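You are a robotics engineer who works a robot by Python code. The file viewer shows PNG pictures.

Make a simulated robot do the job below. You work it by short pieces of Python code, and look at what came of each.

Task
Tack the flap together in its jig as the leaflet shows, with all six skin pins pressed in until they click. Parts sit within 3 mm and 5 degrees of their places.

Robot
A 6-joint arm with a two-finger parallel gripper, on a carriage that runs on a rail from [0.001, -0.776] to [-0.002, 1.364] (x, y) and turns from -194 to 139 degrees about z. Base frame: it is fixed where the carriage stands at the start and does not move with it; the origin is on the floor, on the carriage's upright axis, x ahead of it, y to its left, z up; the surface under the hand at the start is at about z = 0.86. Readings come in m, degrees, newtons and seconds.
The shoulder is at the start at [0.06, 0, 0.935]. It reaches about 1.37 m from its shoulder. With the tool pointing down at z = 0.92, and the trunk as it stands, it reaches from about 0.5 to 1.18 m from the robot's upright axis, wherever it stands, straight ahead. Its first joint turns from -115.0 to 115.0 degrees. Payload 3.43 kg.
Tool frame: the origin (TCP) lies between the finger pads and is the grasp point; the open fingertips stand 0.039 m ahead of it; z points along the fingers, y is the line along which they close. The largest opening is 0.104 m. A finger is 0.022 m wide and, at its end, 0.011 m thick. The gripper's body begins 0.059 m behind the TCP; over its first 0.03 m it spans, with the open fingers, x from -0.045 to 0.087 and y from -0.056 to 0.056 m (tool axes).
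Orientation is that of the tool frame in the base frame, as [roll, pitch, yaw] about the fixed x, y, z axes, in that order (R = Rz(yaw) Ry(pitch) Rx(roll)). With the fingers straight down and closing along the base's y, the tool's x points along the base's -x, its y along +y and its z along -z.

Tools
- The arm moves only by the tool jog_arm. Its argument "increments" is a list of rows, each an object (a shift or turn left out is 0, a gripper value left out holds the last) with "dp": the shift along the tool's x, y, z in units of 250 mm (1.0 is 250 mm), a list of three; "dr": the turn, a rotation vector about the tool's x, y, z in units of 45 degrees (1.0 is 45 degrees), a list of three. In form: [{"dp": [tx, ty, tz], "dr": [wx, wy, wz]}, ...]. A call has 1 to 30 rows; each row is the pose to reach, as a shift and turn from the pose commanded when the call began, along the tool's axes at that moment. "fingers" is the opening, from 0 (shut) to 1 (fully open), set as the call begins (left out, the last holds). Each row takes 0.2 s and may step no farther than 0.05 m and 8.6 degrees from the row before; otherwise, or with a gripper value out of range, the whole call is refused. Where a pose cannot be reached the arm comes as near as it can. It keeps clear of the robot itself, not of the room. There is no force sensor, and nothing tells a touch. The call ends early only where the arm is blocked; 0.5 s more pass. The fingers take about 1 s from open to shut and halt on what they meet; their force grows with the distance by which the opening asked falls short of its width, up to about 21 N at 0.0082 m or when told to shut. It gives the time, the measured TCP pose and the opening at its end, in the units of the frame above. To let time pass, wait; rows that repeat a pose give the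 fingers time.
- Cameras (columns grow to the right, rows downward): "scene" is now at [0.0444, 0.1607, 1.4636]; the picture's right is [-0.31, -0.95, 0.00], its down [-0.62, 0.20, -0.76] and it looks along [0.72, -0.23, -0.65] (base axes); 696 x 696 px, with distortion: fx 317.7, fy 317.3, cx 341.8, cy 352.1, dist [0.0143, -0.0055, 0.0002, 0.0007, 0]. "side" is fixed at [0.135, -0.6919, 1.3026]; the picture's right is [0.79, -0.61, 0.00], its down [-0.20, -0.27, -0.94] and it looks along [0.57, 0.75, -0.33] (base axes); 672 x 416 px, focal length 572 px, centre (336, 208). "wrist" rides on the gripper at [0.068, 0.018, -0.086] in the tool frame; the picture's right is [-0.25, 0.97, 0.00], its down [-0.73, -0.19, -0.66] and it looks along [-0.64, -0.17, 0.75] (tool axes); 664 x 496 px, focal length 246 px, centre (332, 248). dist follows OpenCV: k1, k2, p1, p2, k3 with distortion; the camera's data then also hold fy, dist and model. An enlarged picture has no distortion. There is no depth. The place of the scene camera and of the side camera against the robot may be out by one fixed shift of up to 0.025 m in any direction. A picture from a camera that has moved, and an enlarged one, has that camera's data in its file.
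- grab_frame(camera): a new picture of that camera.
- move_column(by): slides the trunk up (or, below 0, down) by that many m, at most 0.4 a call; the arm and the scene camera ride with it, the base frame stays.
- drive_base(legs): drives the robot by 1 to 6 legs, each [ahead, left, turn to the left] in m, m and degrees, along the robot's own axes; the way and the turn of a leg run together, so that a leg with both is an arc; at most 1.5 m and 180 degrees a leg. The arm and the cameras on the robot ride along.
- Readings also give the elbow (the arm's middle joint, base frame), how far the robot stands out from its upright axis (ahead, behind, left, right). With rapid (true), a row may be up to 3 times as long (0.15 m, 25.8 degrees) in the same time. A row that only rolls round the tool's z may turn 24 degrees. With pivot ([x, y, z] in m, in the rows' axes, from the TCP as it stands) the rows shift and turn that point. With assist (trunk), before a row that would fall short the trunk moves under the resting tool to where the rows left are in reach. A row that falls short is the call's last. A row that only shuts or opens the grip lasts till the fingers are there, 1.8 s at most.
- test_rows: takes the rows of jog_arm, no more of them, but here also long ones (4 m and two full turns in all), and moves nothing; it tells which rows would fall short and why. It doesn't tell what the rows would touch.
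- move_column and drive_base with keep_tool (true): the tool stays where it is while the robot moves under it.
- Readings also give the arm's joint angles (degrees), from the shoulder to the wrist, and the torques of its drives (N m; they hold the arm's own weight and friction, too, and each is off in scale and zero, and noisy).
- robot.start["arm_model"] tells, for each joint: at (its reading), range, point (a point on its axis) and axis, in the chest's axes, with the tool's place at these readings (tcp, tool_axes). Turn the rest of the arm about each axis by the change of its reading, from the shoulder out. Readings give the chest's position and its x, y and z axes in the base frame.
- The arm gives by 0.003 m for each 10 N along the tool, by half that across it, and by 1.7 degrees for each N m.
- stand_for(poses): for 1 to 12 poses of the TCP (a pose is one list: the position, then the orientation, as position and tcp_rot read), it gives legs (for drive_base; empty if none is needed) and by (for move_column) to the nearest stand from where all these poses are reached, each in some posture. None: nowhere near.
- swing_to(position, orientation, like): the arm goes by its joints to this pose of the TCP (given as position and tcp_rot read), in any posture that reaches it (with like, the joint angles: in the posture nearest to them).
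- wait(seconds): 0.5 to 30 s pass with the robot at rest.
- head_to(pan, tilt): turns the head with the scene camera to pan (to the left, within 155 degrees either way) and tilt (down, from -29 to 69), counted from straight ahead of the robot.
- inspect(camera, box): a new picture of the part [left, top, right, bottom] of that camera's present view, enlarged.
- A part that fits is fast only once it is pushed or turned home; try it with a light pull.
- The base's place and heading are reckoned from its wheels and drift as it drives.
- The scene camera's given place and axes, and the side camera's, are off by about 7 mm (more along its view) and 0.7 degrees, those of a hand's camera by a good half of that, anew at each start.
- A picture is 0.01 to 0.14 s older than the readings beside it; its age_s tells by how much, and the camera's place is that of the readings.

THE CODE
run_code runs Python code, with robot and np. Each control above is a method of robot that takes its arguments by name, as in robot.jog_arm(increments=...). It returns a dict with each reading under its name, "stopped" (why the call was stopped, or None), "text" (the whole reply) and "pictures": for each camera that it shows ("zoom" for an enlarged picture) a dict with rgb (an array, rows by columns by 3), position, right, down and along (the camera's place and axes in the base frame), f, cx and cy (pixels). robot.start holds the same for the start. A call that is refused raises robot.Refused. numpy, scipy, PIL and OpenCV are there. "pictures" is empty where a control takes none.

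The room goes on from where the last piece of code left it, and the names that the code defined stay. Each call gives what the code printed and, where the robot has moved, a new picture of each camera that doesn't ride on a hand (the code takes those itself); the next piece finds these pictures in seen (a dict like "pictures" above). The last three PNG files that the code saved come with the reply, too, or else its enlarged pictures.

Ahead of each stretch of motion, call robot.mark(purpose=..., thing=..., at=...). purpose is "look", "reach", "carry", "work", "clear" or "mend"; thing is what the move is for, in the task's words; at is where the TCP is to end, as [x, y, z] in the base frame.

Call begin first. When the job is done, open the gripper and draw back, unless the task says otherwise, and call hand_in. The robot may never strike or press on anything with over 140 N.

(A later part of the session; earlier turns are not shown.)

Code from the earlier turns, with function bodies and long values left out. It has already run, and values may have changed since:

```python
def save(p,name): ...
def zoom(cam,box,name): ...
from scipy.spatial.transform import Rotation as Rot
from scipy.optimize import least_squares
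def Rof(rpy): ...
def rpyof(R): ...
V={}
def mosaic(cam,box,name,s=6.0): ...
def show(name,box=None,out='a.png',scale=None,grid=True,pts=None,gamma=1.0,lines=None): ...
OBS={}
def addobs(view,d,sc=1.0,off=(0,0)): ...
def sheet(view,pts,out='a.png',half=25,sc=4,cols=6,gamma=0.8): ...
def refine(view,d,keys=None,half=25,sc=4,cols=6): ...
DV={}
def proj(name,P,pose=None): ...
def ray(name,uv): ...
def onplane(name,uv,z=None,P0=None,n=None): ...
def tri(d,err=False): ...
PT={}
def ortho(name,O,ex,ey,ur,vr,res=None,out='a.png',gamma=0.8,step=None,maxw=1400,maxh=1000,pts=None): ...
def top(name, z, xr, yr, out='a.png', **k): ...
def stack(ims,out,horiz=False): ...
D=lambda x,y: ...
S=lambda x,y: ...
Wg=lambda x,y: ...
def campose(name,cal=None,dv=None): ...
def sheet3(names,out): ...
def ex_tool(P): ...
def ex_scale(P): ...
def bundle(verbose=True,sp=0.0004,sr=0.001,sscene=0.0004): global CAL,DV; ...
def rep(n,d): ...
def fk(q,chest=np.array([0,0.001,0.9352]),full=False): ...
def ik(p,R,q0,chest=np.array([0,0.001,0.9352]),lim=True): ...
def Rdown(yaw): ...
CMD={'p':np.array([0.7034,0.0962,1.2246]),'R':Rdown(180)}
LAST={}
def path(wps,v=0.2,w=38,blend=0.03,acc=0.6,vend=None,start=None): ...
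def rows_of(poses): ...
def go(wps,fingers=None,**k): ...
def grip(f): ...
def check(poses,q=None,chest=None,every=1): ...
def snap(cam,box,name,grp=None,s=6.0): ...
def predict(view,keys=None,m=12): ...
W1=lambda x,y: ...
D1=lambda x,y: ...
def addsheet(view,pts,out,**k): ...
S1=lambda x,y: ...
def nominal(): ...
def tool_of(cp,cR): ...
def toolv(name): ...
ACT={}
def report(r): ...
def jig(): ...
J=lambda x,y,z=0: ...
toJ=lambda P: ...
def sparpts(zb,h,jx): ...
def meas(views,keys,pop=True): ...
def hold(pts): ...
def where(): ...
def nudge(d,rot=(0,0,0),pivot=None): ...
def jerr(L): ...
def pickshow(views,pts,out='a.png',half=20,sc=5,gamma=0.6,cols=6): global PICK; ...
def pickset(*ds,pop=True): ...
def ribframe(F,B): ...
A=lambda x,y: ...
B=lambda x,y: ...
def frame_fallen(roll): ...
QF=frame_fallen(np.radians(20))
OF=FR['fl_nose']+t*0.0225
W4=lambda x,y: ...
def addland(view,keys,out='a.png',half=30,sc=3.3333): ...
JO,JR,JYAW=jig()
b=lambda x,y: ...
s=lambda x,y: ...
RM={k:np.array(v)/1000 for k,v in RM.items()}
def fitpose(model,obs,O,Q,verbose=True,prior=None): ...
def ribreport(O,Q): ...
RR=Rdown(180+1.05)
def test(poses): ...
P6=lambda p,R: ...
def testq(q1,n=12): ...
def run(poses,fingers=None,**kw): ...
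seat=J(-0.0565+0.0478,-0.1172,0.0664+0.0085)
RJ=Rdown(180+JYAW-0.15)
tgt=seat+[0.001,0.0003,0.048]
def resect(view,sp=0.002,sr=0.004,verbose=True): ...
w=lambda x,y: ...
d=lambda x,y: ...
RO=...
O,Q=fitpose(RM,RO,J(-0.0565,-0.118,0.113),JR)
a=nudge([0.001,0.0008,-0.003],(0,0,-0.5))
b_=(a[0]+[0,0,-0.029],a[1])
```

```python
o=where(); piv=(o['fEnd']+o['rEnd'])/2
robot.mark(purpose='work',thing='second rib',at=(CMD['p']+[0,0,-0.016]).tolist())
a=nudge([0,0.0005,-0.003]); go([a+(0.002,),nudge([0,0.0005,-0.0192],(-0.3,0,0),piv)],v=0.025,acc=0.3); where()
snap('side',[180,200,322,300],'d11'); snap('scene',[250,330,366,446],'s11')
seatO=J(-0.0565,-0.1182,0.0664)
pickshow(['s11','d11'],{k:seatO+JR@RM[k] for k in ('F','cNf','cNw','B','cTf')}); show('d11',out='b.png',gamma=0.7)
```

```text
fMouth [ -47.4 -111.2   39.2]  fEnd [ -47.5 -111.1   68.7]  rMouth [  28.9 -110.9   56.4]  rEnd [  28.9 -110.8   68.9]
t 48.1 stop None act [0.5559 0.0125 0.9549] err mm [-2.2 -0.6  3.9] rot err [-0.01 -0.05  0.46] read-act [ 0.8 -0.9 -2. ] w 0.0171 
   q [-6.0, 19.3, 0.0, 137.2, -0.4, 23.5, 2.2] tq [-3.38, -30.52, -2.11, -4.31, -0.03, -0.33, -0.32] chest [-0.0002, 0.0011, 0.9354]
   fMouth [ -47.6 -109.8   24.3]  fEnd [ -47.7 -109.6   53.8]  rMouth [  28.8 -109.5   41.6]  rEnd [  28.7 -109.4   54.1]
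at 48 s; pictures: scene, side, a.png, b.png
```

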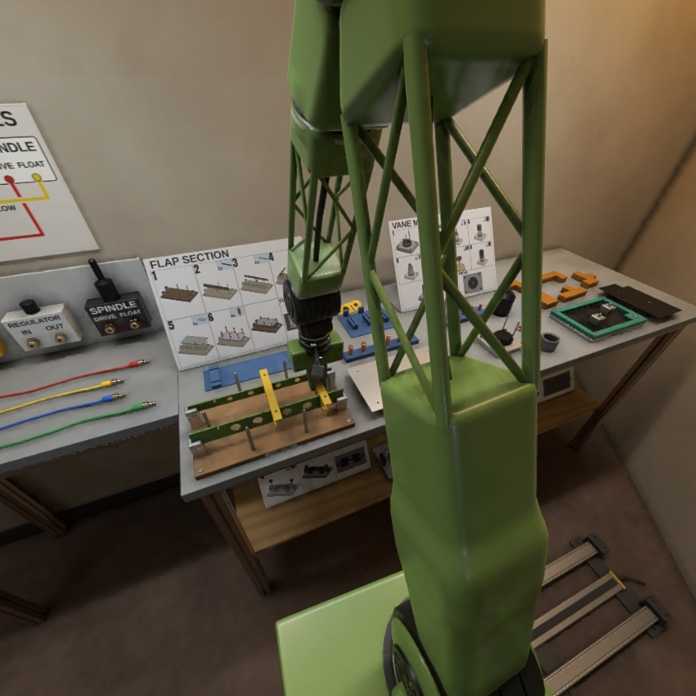

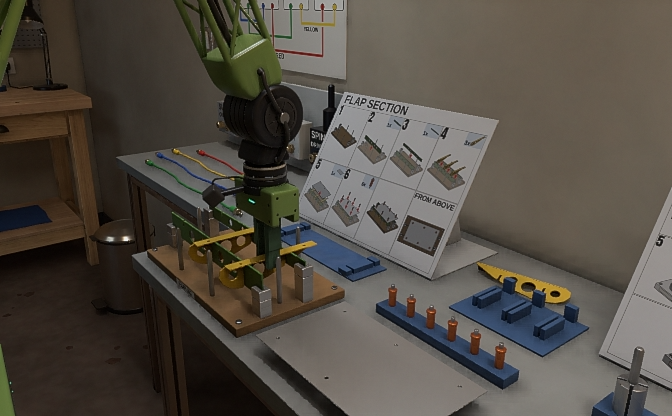

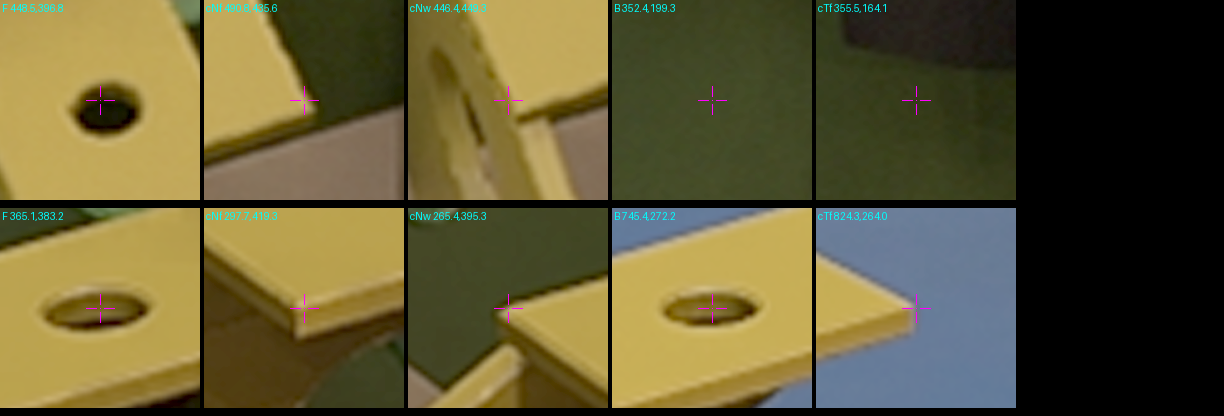

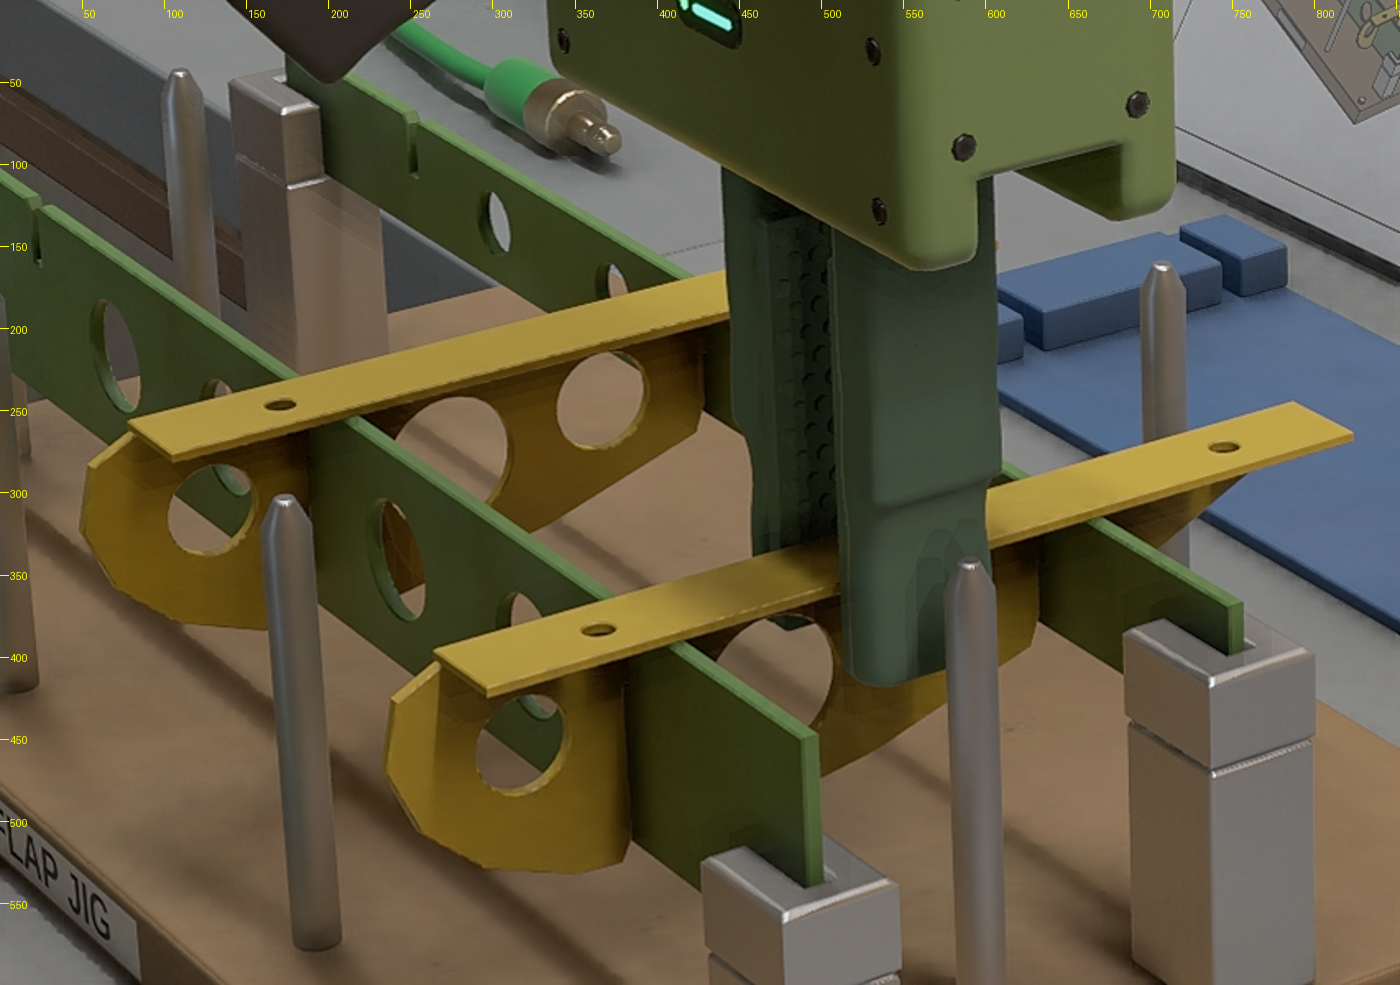

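```python
OBS['s11']={};OBS['d11']={}
snap('side',[465,250,577,320],'d12')
RM.update({k:np.array(v)/1000 for k,v in dict(oN=(-23.1,9.3,0),oT=(136.6,9.3,0),h1=(-10.5,9.4,-18.4),h2=(33.2,9.4,-21),h3=(63.2,9.4,-17.6),sB=(85.7,9.4,-13.6),sF=(9.3,9.4,-13.6),tooth=(89.4,9.4,-25.9)).items()})
OFm=OF+QF@[0.0006,-0.0094,0]
stack([ortho(n,OFm+QF[:,1]*0.0094,QF[:,0],QF[:,2],(-0.045,0.145),(0.008,-0.052),out=None,step=0.01) for n in ('s8','d12','w8b')],'a.png')
def chest_of(yb,h,dz=0): return np.array([0,yb,0.9352+dz]),Rof([0,0,h])
def ikb(p,R,yb,h,q,dz=0):
    c,Rb=chest_of(yb,h,dz); return ik((np.array(p)-c)@Rb,Rb.T@R,q,np.zeros(3))
def fkb(q,yb,h,dz=0):
    c,Rb=chest_of(yb,h,dz); p,R,pts,axs=fk(q,np.zeros(3),True); return c+Rb@p,Rb@R,[c+Rb@x for x in pts],[Rb@x for x in axs]
RTR=np.array([[-1,0,0],[0,0,-1],[0,-1,0]],float).T   # tool axes in the rib's axes
print(np.linalg.det(RTR))
gt=np.array([0.118,0.003+0.0228,-0.009])
Ppick=OFm+QF@gt; Rpick=QF@RTR
Pplace=J(-0.0565,0.1018,0.0664)+JR@gt; Rplace=JR@RTR
print(Ppick,rpyof(Rpick),Pplace,rpyof(Rplace))
print('pick here',ikb(Ppick,Rpick,0.001,-4,[5,40,0,90,0,30,-90]))
for yb,h in ((0.35,0),(0.4,-4),(0.5,-15),(0.55,-22),(0.6,-25)):
    print(yb,h,'pick',*ikb(Ppick,Rpick,yb,h,[5,40,0,90,0,30,-90]))
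    print(yb,h,'place',*ikb(Pplace,Rplace,yb,h,[0,30,0,120,-90,90,-90]),*ikb(Pplace,Rplace,yb,h,[0,30,0,120,90,90,-90]))
```

```text
1.0
[ 0.9114 -0.1301  0.8899] [-160.        0.0601  -77.0891] [0.6249 0.2566 0.9366] [ -90.        0.     -179.6817]
pick here (array([   6.4225,   40.2124,    0.    ,  103.04  ,   23.6801,   19.8537, -134.4547]), np.float64(7.534949628984802e-13))
0.35 0 pick [  32.4869   48.4524    0.       82.5479   23.8627   37.1436 -153.0215] 3.7414797539677454e-13
0.35 0 place [-12.1161  44.4801   0.     133.8318 -78.2031  90.3502  88.3452] 2.0068324666168478e-13 [-12.1007  44.4806   0.     133.8277 101.7816 -90.3465 -91.6602] 4.350063835524396e-13
0.4 -4 pick [  30.8128   50.3118    0.       78.0042   23.0938   40.3189 -153.9386] 8.975612673429683e-13
0.4 -4 place [-11.5964  44.3851   0.     134.7938 -82.7185  90.1086  89.183 ] 2.3048662104223464e-13 [-11.5811  44.3858   0.     134.7882  97.2663 -90.1051 -90.8237] 1.2147068864017077e-11
0.5 -15 pick [  23.904    54.747     0.       67.2272   21.4591   47.4535 -154.9411] 5.861472939768229e-13
0.5 -15 place [-13.6372  44.3517   0.     135.1601 -91.6769  89.9892  89.5092] 3.622307767644539e-13 [-13.6227  44.3526   0.     135.1517  88.3087 -89.9849 -90.5002] 2.656302770959359e-13
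0.55 -22 pick [  18.6792   57.4755    0.       60.6225   20.6081   51.6228 -154.9991] 8.128232277412289e-13
0.55 -22 place [-16.3189  44.4091   0.     134.5408 -95.9943  89.8932  88.9527] 4.833124074131019e-13 [-16.3051  44.4101   0.     134.531   83.9921 -89.8881 -91.0578] 2.6714381597384403e-13
0.6 -25 pick [  17.5551   60.9178    0.       52.2983   19.7274   56.7882 -154.8828] 4.598351099095224e-13
0.6 -25 place [ -14.6837   44.5082    0.      133.5664 -100.6246   89.647    88.1047] 1.573029894007111e-13 [-14.6707  44.5093   0.     133.5553  79.3626 -89.6408 -91.9069] 2.598680115300701e-13
at 48 s; pictures: a.png
```

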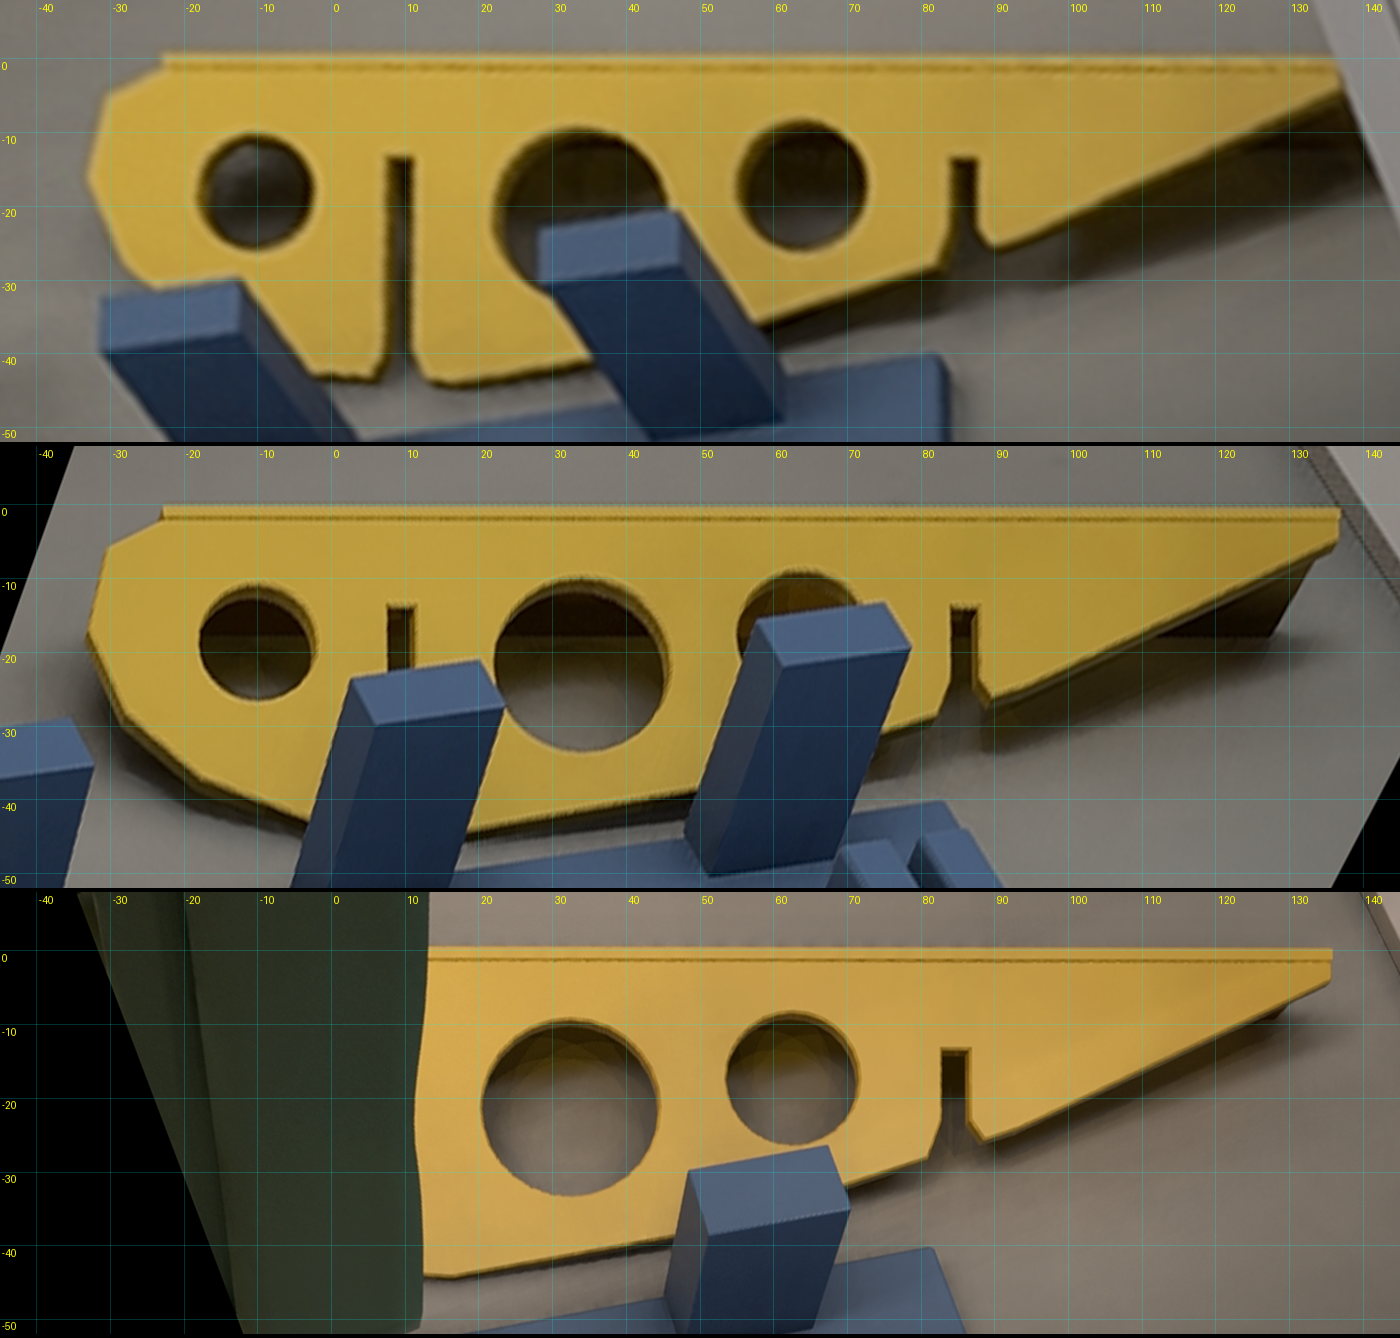

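```python
robot.mark(purpose='clear',thing='second rib',at=(CMD['p']+[0,0,0.05]).tolist())
run([(CMD['p']+[0,0,0.003],CMD['R']),(CMD['p']+[0,0,0.004],CMD['R'])],fingers=0.24)
CMD['p']=CMD['p']+[-0.0007,-0.0003,0]; CMD['R']=Rof([0,0,0.3])@CMD['R']
gt=np.array([0.118,0.003+0.0235,-0.009]); Ppick=OFm+QF@gt
pre=Ppick+QF[:,1]*0.018; pre2=Ppick+QF[:,1]*0.08+[0,-0.012,0]
a=CMD['p'].copy()
ps=path([([a[0],a[1],1.015],CMD['R'],0.03),([0.76,-0.13,1.01],Rof([-170,0,-110]),0.06),(pre2,Rpick,0.03),(pre,Rpick)])
q=np.array(LAST['joint angles'])
for i,(p,R) in enumerate(ps):
    q,e=ikb(p,R,0.001,-4,q)
    cam=p+R@[0.087,0.018,-0.086]; box=[p+R@np.array(c) for c in ([-.045,.02,-.06],[-.045,-.02,-.06],[-.025,.056,-.06],[-.025,-.056,-.06],[.025,.056,-.06],[.025,-.056,-.06])]+[cam]
    cl=min(max((0.827+0.59*(b[2]-0.86)-b[0])*0.86,-0.078-b[1]) for b in box)
    print(i,p,q.round(0),round(e,2),'leaflet clearance %.3f'%cl)
robot.mark(purpose='reach',thing='third rib (lying on the bench)',at=Ppick.tolist())
run(ps)
snap('wrist',[150,0,520,330],'w13',s=5); show('w13',out='a.png',gamma=0.7)
snap('side',[450,220,577,320],'d13'); show('d13',out='b.png',gamma=0.7)
snap('scene',[290,250,406,366],'s13'); show('s13',out='c.png',gamma=0.7)
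```

```text
t 49.0 stop None act [0.557  0.0119 0.9554] err mm [-1.1 -1.2  0.5] rot err [-0.36  0.24  0.5 ] read-act [-0.5  1.6 -1. ] w 0.0254 
   q [-6.2, 19.2, 0.0, 137.1, -1.5, 24.0, 3.4] tq [-1.91, -34.31, -2.3, -6.53, -0.2, -0.27, -0.35] chest [-0.0001, 0.0011, 0.9352]
0 [0.5574 0.0128 0.9613] [ -6.  19.   0. 137.  -1.  25.   3.] 0.0 leaflet clearance 0.275
1 [0.5574 0.0128 0.9803] [ -6.  17.   0. 136.  -1.  27.   3.] 0.0 leaflet clearance 0.285
2 [0.565  0.0074 1.009 ] [ -5.  15.   0. 133.  -1.  32.  -0.] 0.0 leaflet clearance 0.292
3 [ 0.5858 -0.0072  1.0143] [ -4.  16.   0. 131.  -3.  32.  -7.] 0.0 leaflet clearance 0.277
4 [ 0.6066 -0.0219  1.0138] [ -3.  17.   0. 129.  -4.  32. -15.] 0.0 leaflet clearance 0.259
5 [ 0.6273 -0.0365  1.0133] [ -2.  18.   0. 127.  -5.  32. -22.] 0.0 leaflet clearance 0.241
6 [ 0.6481 -0.0511  1.0128] [ -0.  19.   0. 125.  -5.  32. -30.] 0.0 leaflet clearance 0.224
7 [ 0.6688 -0.0658  1.0122] [  1.  20.   0. 123.  -6.  32. -38.] 0.0 leaflet clearance 0.204
8 [ 0.6896 -0.0804  1.0117] [  2.  21.   0. 121.  -6.  32. -47.] 0.0 leaflet clearance 0.185
9 [ 0.7104 -0.095   1.0112] [  3.  23.   0. 119.  -6.  31. -55.] 0.0 leaflet clearance 0.166
10 [ 0.7317 -0.1087  1.0099] [  4.  24.   0. 117.  -5.  31. -64.] 0.0 leaflet clearance 0.148
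11 [ 0.7542 -0.1202  1.0068] [  5.  25.   0. 115.  -3.  30. -73.] 0.0 leaflet clearance 0.129
12 [ 0.7779 -0.1293  1.0017] [  6.  27.   0. 113.  -1.  29. -83.] 0.0 leaflet clearance 0.109
13 [ 0.8029 -0.1359  0.9945] [  6.  28.   0. 111.   2.  28. -94.] 0.0 leaflet clearance 0.088
14 [ 0.829  -0.1402  0.9855] [   7.   30.    0.  109.    7.   26. -105.] 0.0 leaflet clearance 0.066
15 [ 0.8552 -0.144   0.9762] [   8.   32.    0.  106.   13.   25. -118.] 0.0 leaflet clearance 0.044
16 [ 0.8831 -0.1449  0.958 ] [   8.   35.    0.  104.   19.   24. -130.] 0.0 leaflet clearance 0.036
17 [ 0.897  -0.1382  0.9306] [   7.   37.    0.  104.   22.   22. -133.] 0.0 leaflet clearance 0.018
18 [ 0.9032 -0.1332  0.9133] [   7.   38.    0.  103.   22.   21. -133.] 0.0 leaflet clearance 0.012
19 [ 0.9052 -0.1315  0.9075] [   7.   39.    0.  103.   23.   21. -134.] 0.0 leaflet clearance 0.010
t 53.5 stop None act [ 0.905  -0.1329  0.9058] err mm [-0.2 -1.4 -1.7] rot err [-0.27  0.17 -0.09] read-act [ 0.4  2.2 -0.6] w 0.0254 
   q [6.4, 38.9, 0.0, 103.3, 21.7, 20.9, -132.5] tq [-2.83, -60.46, -2.49, -9.91, 0.07, -0.38, -0.29] chest [0.0001, 0.0011, 0.9352]
at 53 s; pictures: scene, side, a.png, b.png, c.png
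```

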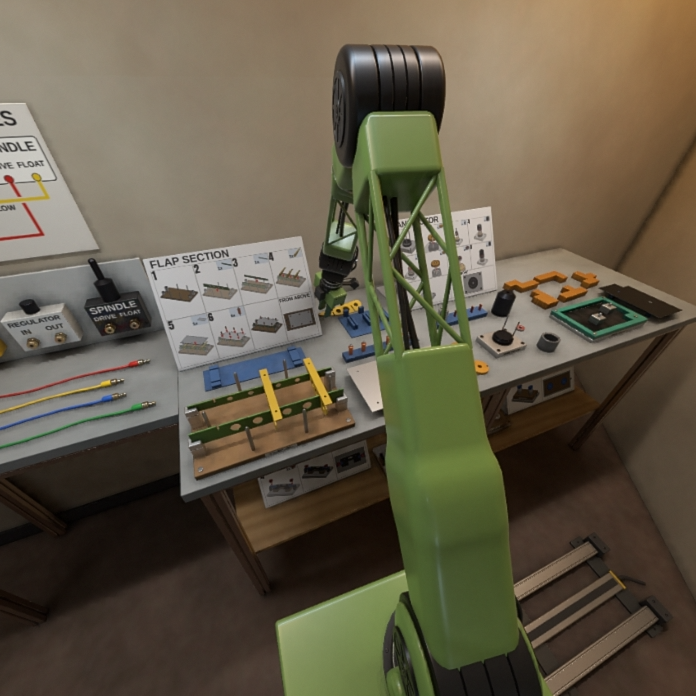

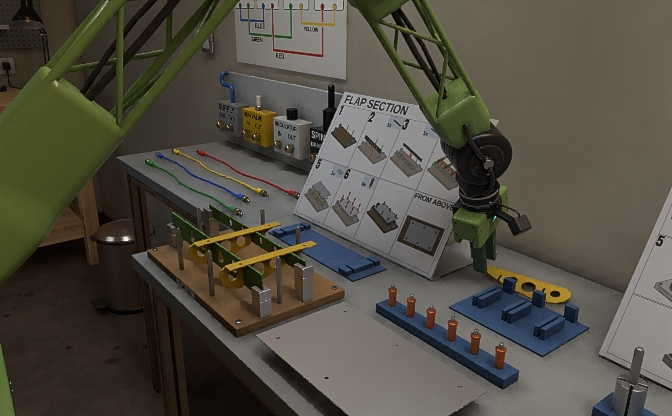

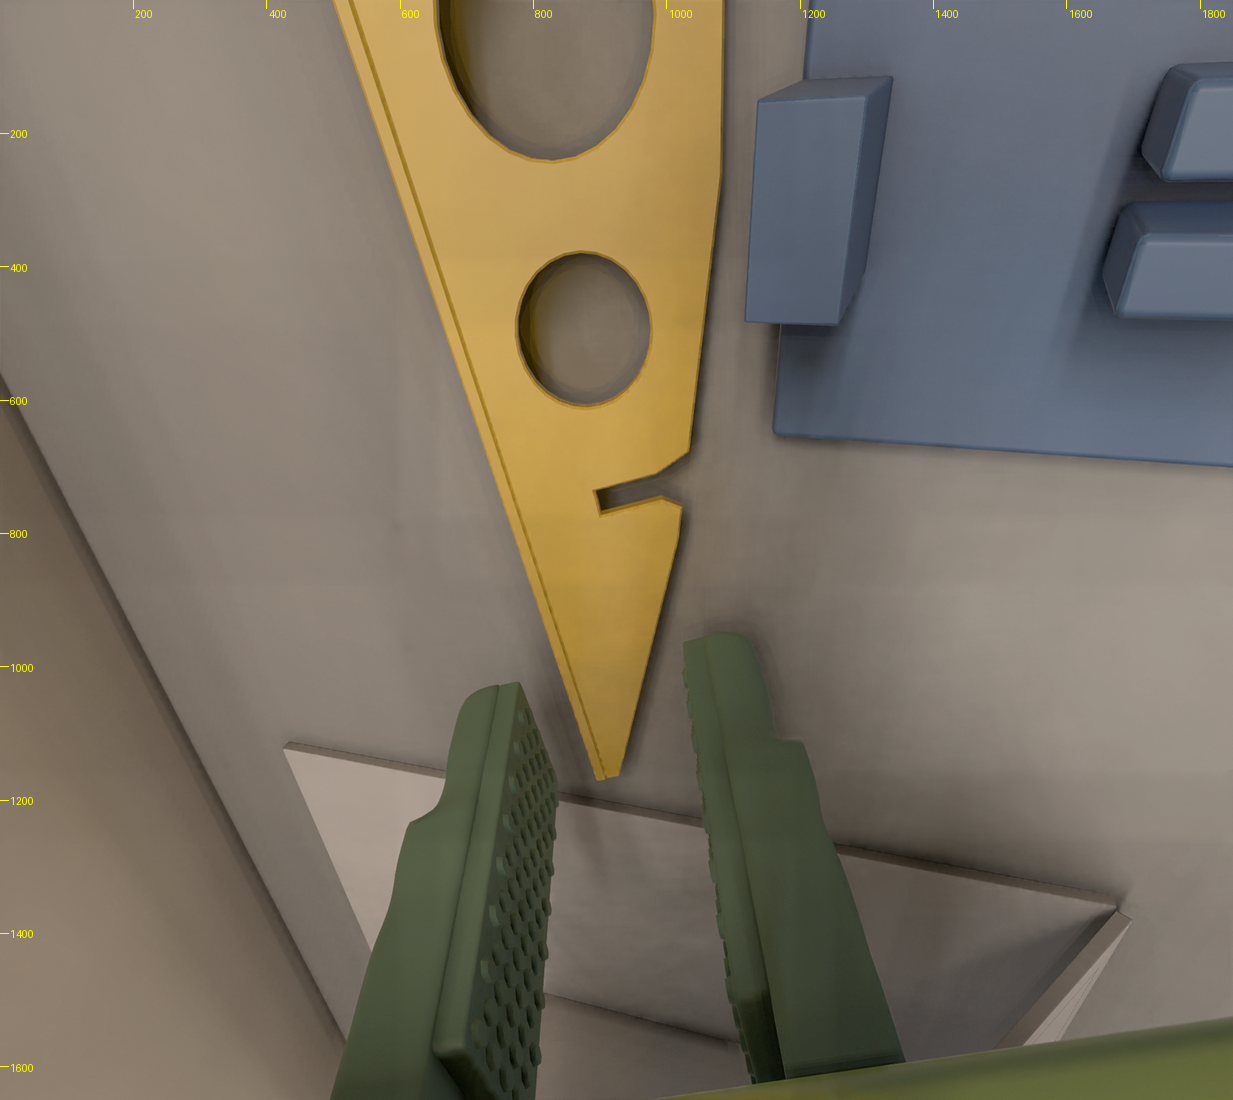

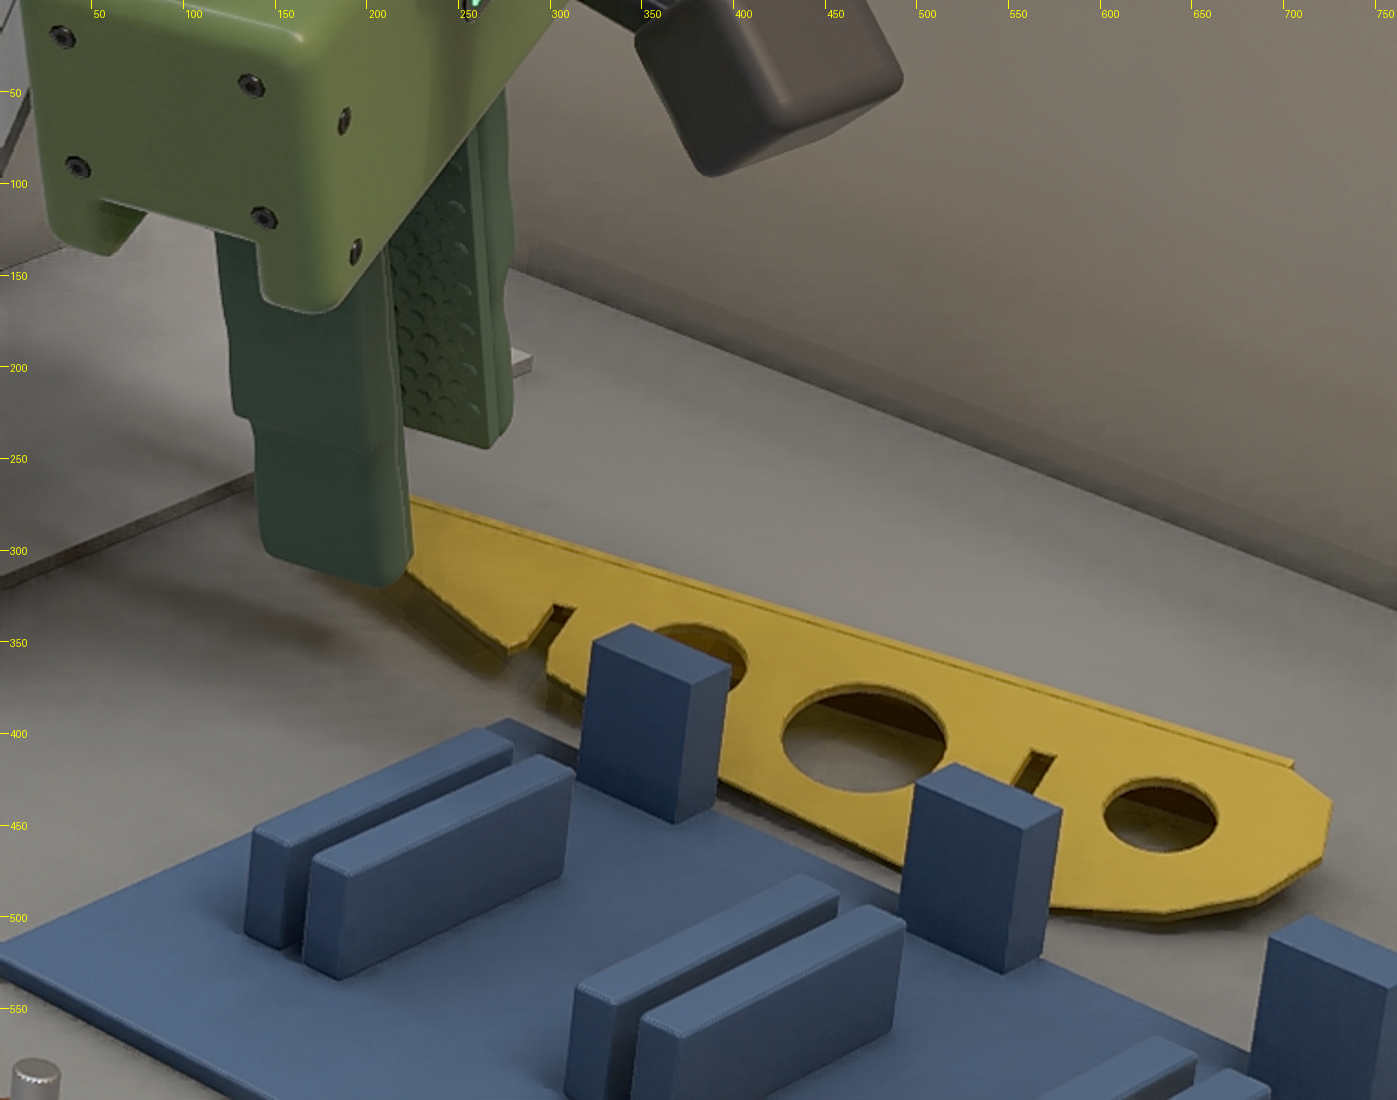

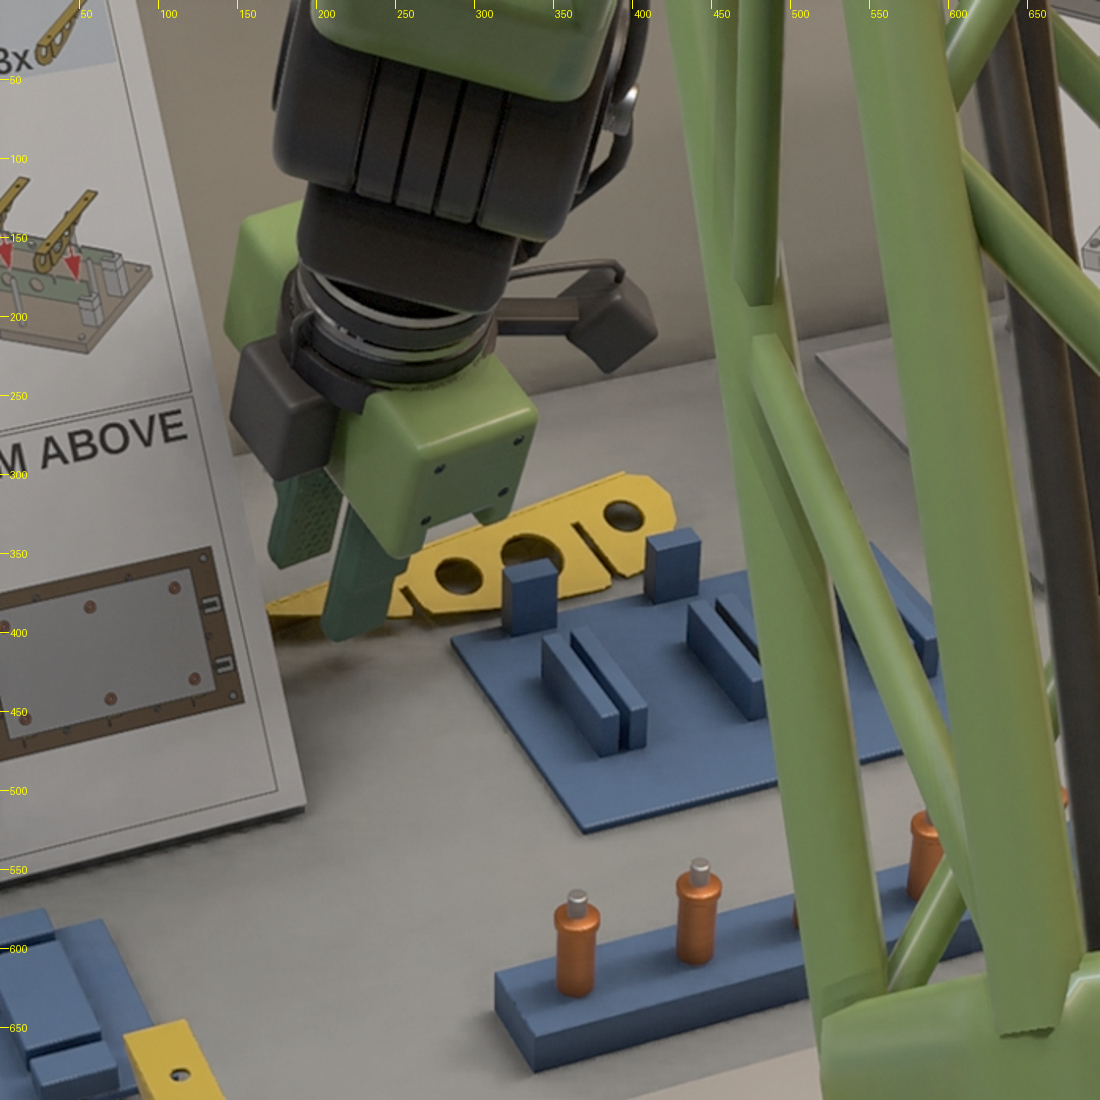

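```python
w=lambda x,y:(x*1.5,y*1.5); d=lambda x,y:(x/1.8333,y/1.8333)
for k in ('oT','sB','tooth','h3'): PT['f_'+k]=OFm+QF@RM[k]
PT['rackBL']=tri({'d0':A(257,300),'s0':B(431,457)}); PT['blk1']=tri({'d0':A(338,228),'s0':B(557,351)}); PT['blk2']=tri({'d0':A(469,250),'s0':B(634,306)})
OBS['w13']={k:np.array(w(*v)) for k,v in dict(f_oT=(597,780),f_sB=(598,503),f_tooth=(682,507),f_h3=(584,329),rackBL=(775,431),blk1=(836,325),blk2=(759,100)).items()}
resect('w13',sp=0.001,sr=0.002)
pc,Rc=toolv('w13')
for n,o in dict(rear={'w13':w(520,682),'d13':d(487,449)},front={'w13':w(683,642),'d13':d(414,553)},oT={'w13':w(597,780),'d12':proj('d12',PT['f_oT'])},sB={'w13':w(598,503),'d13':d(565,606)},tooth={'w13':w(682,507),'d13':d(509,648)}).items():
    X,e=tri(o,1); print(n,X,'rib',((X-OFm)@QF*1000).round(1),'tool',((X-pc)@Rc*1000).round(1),np.array(e))
print('tcp in rib',((pc-OFm)@QF*1000).round(1),np.degrees(Rot.from_matrix((QF@RTR).T@Rc).as_rotvec()))
print('flange tip z',(OFm+QF@[0.05,-0.0077,-0.0016])[2],'belly z',(OFm+QF@[0.018,0.0068,-0.0442])[2])
OBS.pop('w13')
```

```text
w13 dp [1.38 0.46 0.39] dr [-0.   -0.06 -0.06] rms 1.9 max 4.8
rear [ 0.9293 -0.1368  0.8881] rib [107.4  18.7   5.3] tool [  9.2 -13.8  24.3] [0.17 0.17]
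front [ 0.9043 -0.1432  0.8794] rib [106.8  19.3 -21.9] tool [ 9.9 13.4 23.7] [0.15 0.15]
oT [ 0.9213 -0.1085  0.8773] rib [136.8   9.    0.3] tool [-20.2  -8.8  33.8] [0.01 0.01]
sB [ 0.9199 -0.161   0.8726] rib [ 85.9   9.1 -13.6] tool [30.7  5.1 34. ] [0.04 0.04]
tooth [ 0.9079 -0.16    0.8685] rib [ 89.7   9.2 -25.9] tool [27.  17.3 33.9] [0.05 0.05]
tcp in rib [116.8  42.9  -8.4] [-0.1737  0.2757  0.0579]
flange tip z 0.8608961340053575 belly z 0.8599180539926
at 53 s; pictures: none, as the robot has not moved
```

```python
go([(CMD['p']+QF@[0,-0.0155,-0.0003],CMD['R'])],v=0.05,acc=0.3)
print('tcp in rib',((ACT['p']+DV['w13'][:3]-OFm)@QF*1000).round(1))
snap('side',[450,230,577,320],'d14'); show('d14',[80,150,420,380],out='b.png',gamma=0.6)
snap('wrist',[250,100,420,270],'w14',s=5); show('w14',out='a.png',gamma=0.7)
```

```text
t 54.6 stop None act [ 0.9098 -0.1323  0.8924] err mm [-0.3 -1.9 -0.4] rot err [-0.2   0.13 -0.01] read-act [-0.7  1.6 -0.5] w 0.0254 
   q [6.3, 40.0, 0.0, 103.2, 22.6, 19.9, -133.4] tq [-4.68, -58.68, -2.64, -10.51, -0.1, -0.54, -0.3] chest [0.0, 0.0011, 0.9352]
tcp in rib [116.4  28.7  -8.7]
at 55 s; pictures: scene, side, b.png, a.png
```

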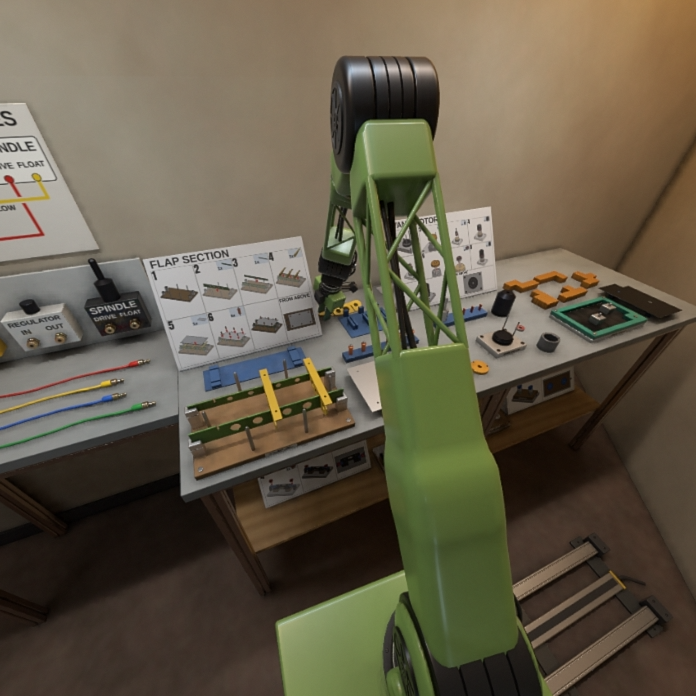

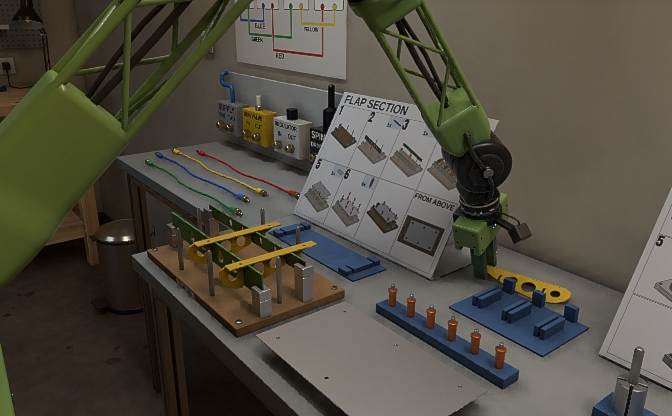

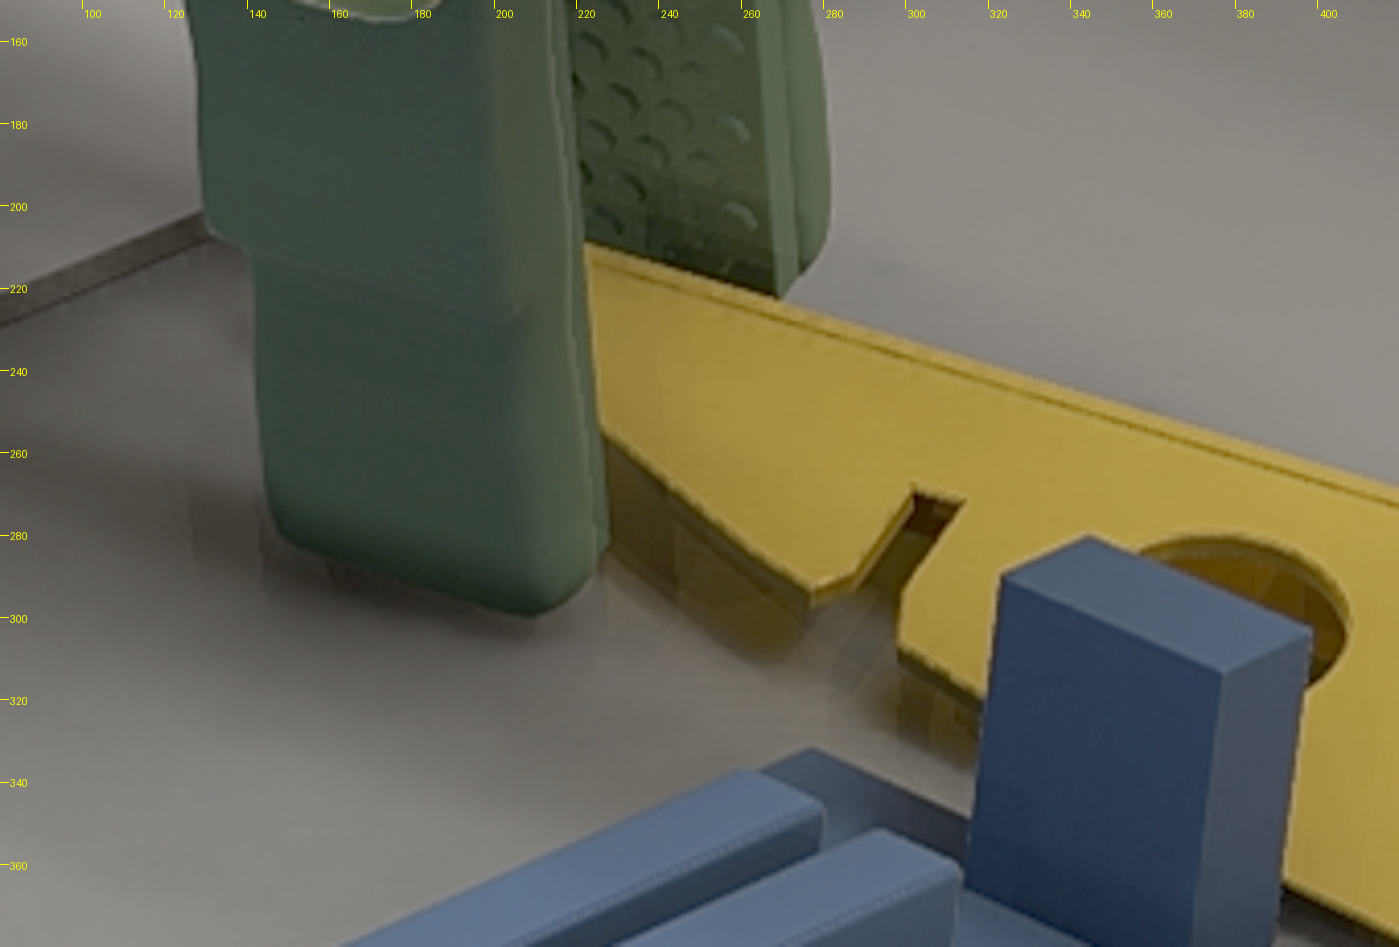

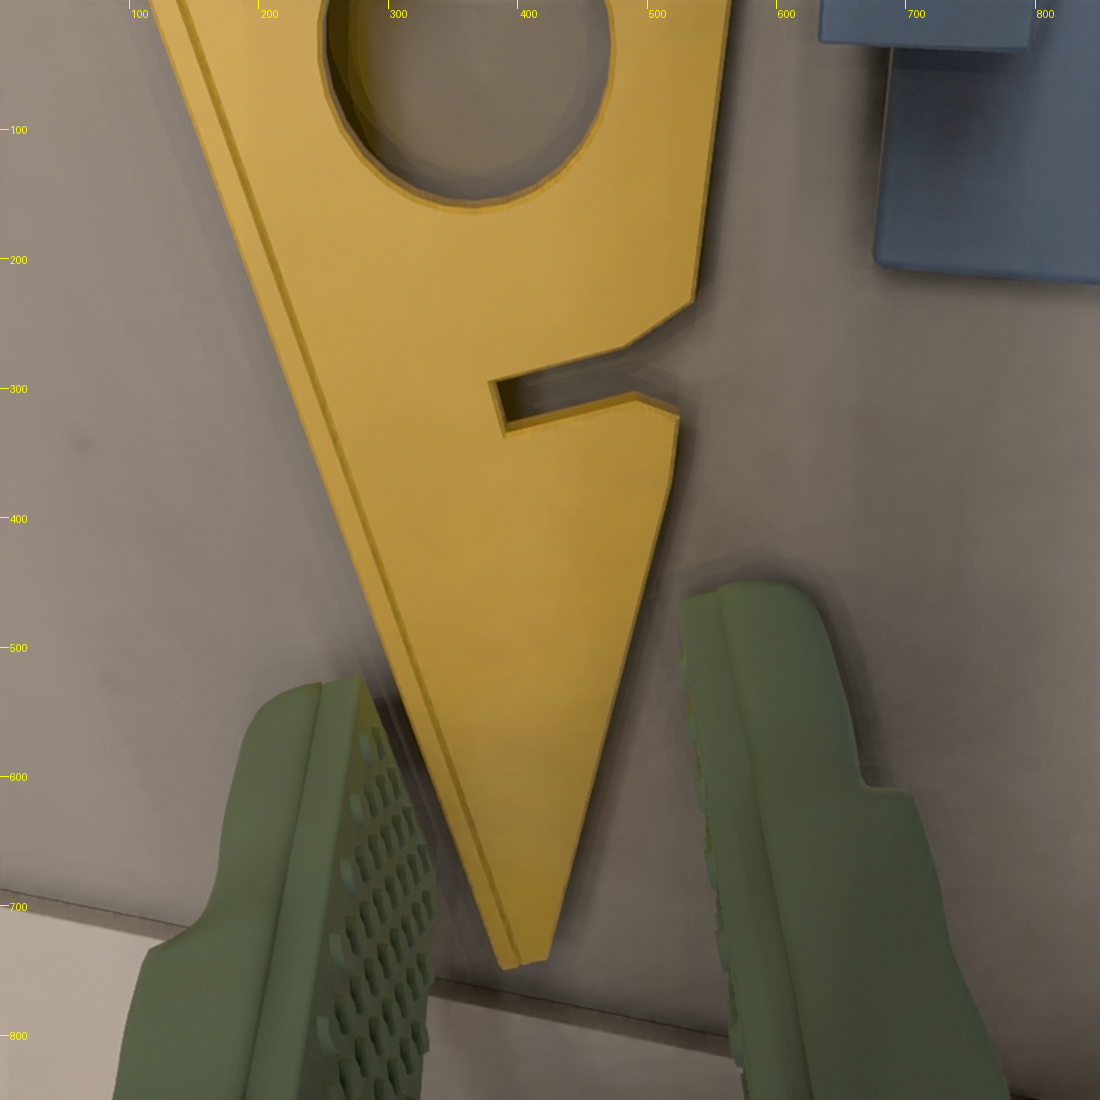

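```python
p=CMD['p'].copy()
run([(p+QF@[0,-0.002,0],CMD['R']),(p+QF@[0,-0.0036,0],CMD['R'])],fingers=0.205)
print('tcp in rib',((ACT['p']+DV['w13'][:3]-OFm)@QF*1000).round(1))
grip(0)
print('tcp in rib',((ACT['p']+DV['w13'][:3]-OFm)@QF*1000).round(1))
snap('side',[450,230,577,320],'d14'); show('d14',out='b.png',gamma=0.6)
snap('wrist',[200,0,420,270],'w14',s=5); show('w14',out='a.png',gamma=0.7)
```

```text
t 55.2 stop None act [ 0.9102 -0.1324  0.8909] err mm [-1.1 -2.3  1.4] rot err [-0.13  0.19 -0.03] read-act [-0.3  1.6 -2.3] w 0.0211 
   q [6.3, 40.2, 0.0, 103.1, 22.7, 19.9, -133.4] tq [-5.62, -55.33, -2.86, -9.63, 0.15, -0.52, -0.34] chest [-0.0004, 0.0011, 0.9353]
tcp in rib [116.2  27.1  -8.8]
t 55.9 stop None act [ 0.9106 -0.1321  0.8905] err mm [-0.7 -2.   1. ] rot err [-0.13  0.17 -0.04] read-act [-0.4  1.6 -2.4] w 0.0185 
   q [6.3, 40.2, 0.0, 103.1, 22.7, 19.9, -133.4] tq [-2.93, -56.31, -2.64, -8.33, -0.15, -0.47, -0.49] chest [-0.0001, 0.0011, 0.9352]
tcp in rib [116.4  26.6  -8.5]
at 56 s; pictures: scene, side, b.png, a.png
```

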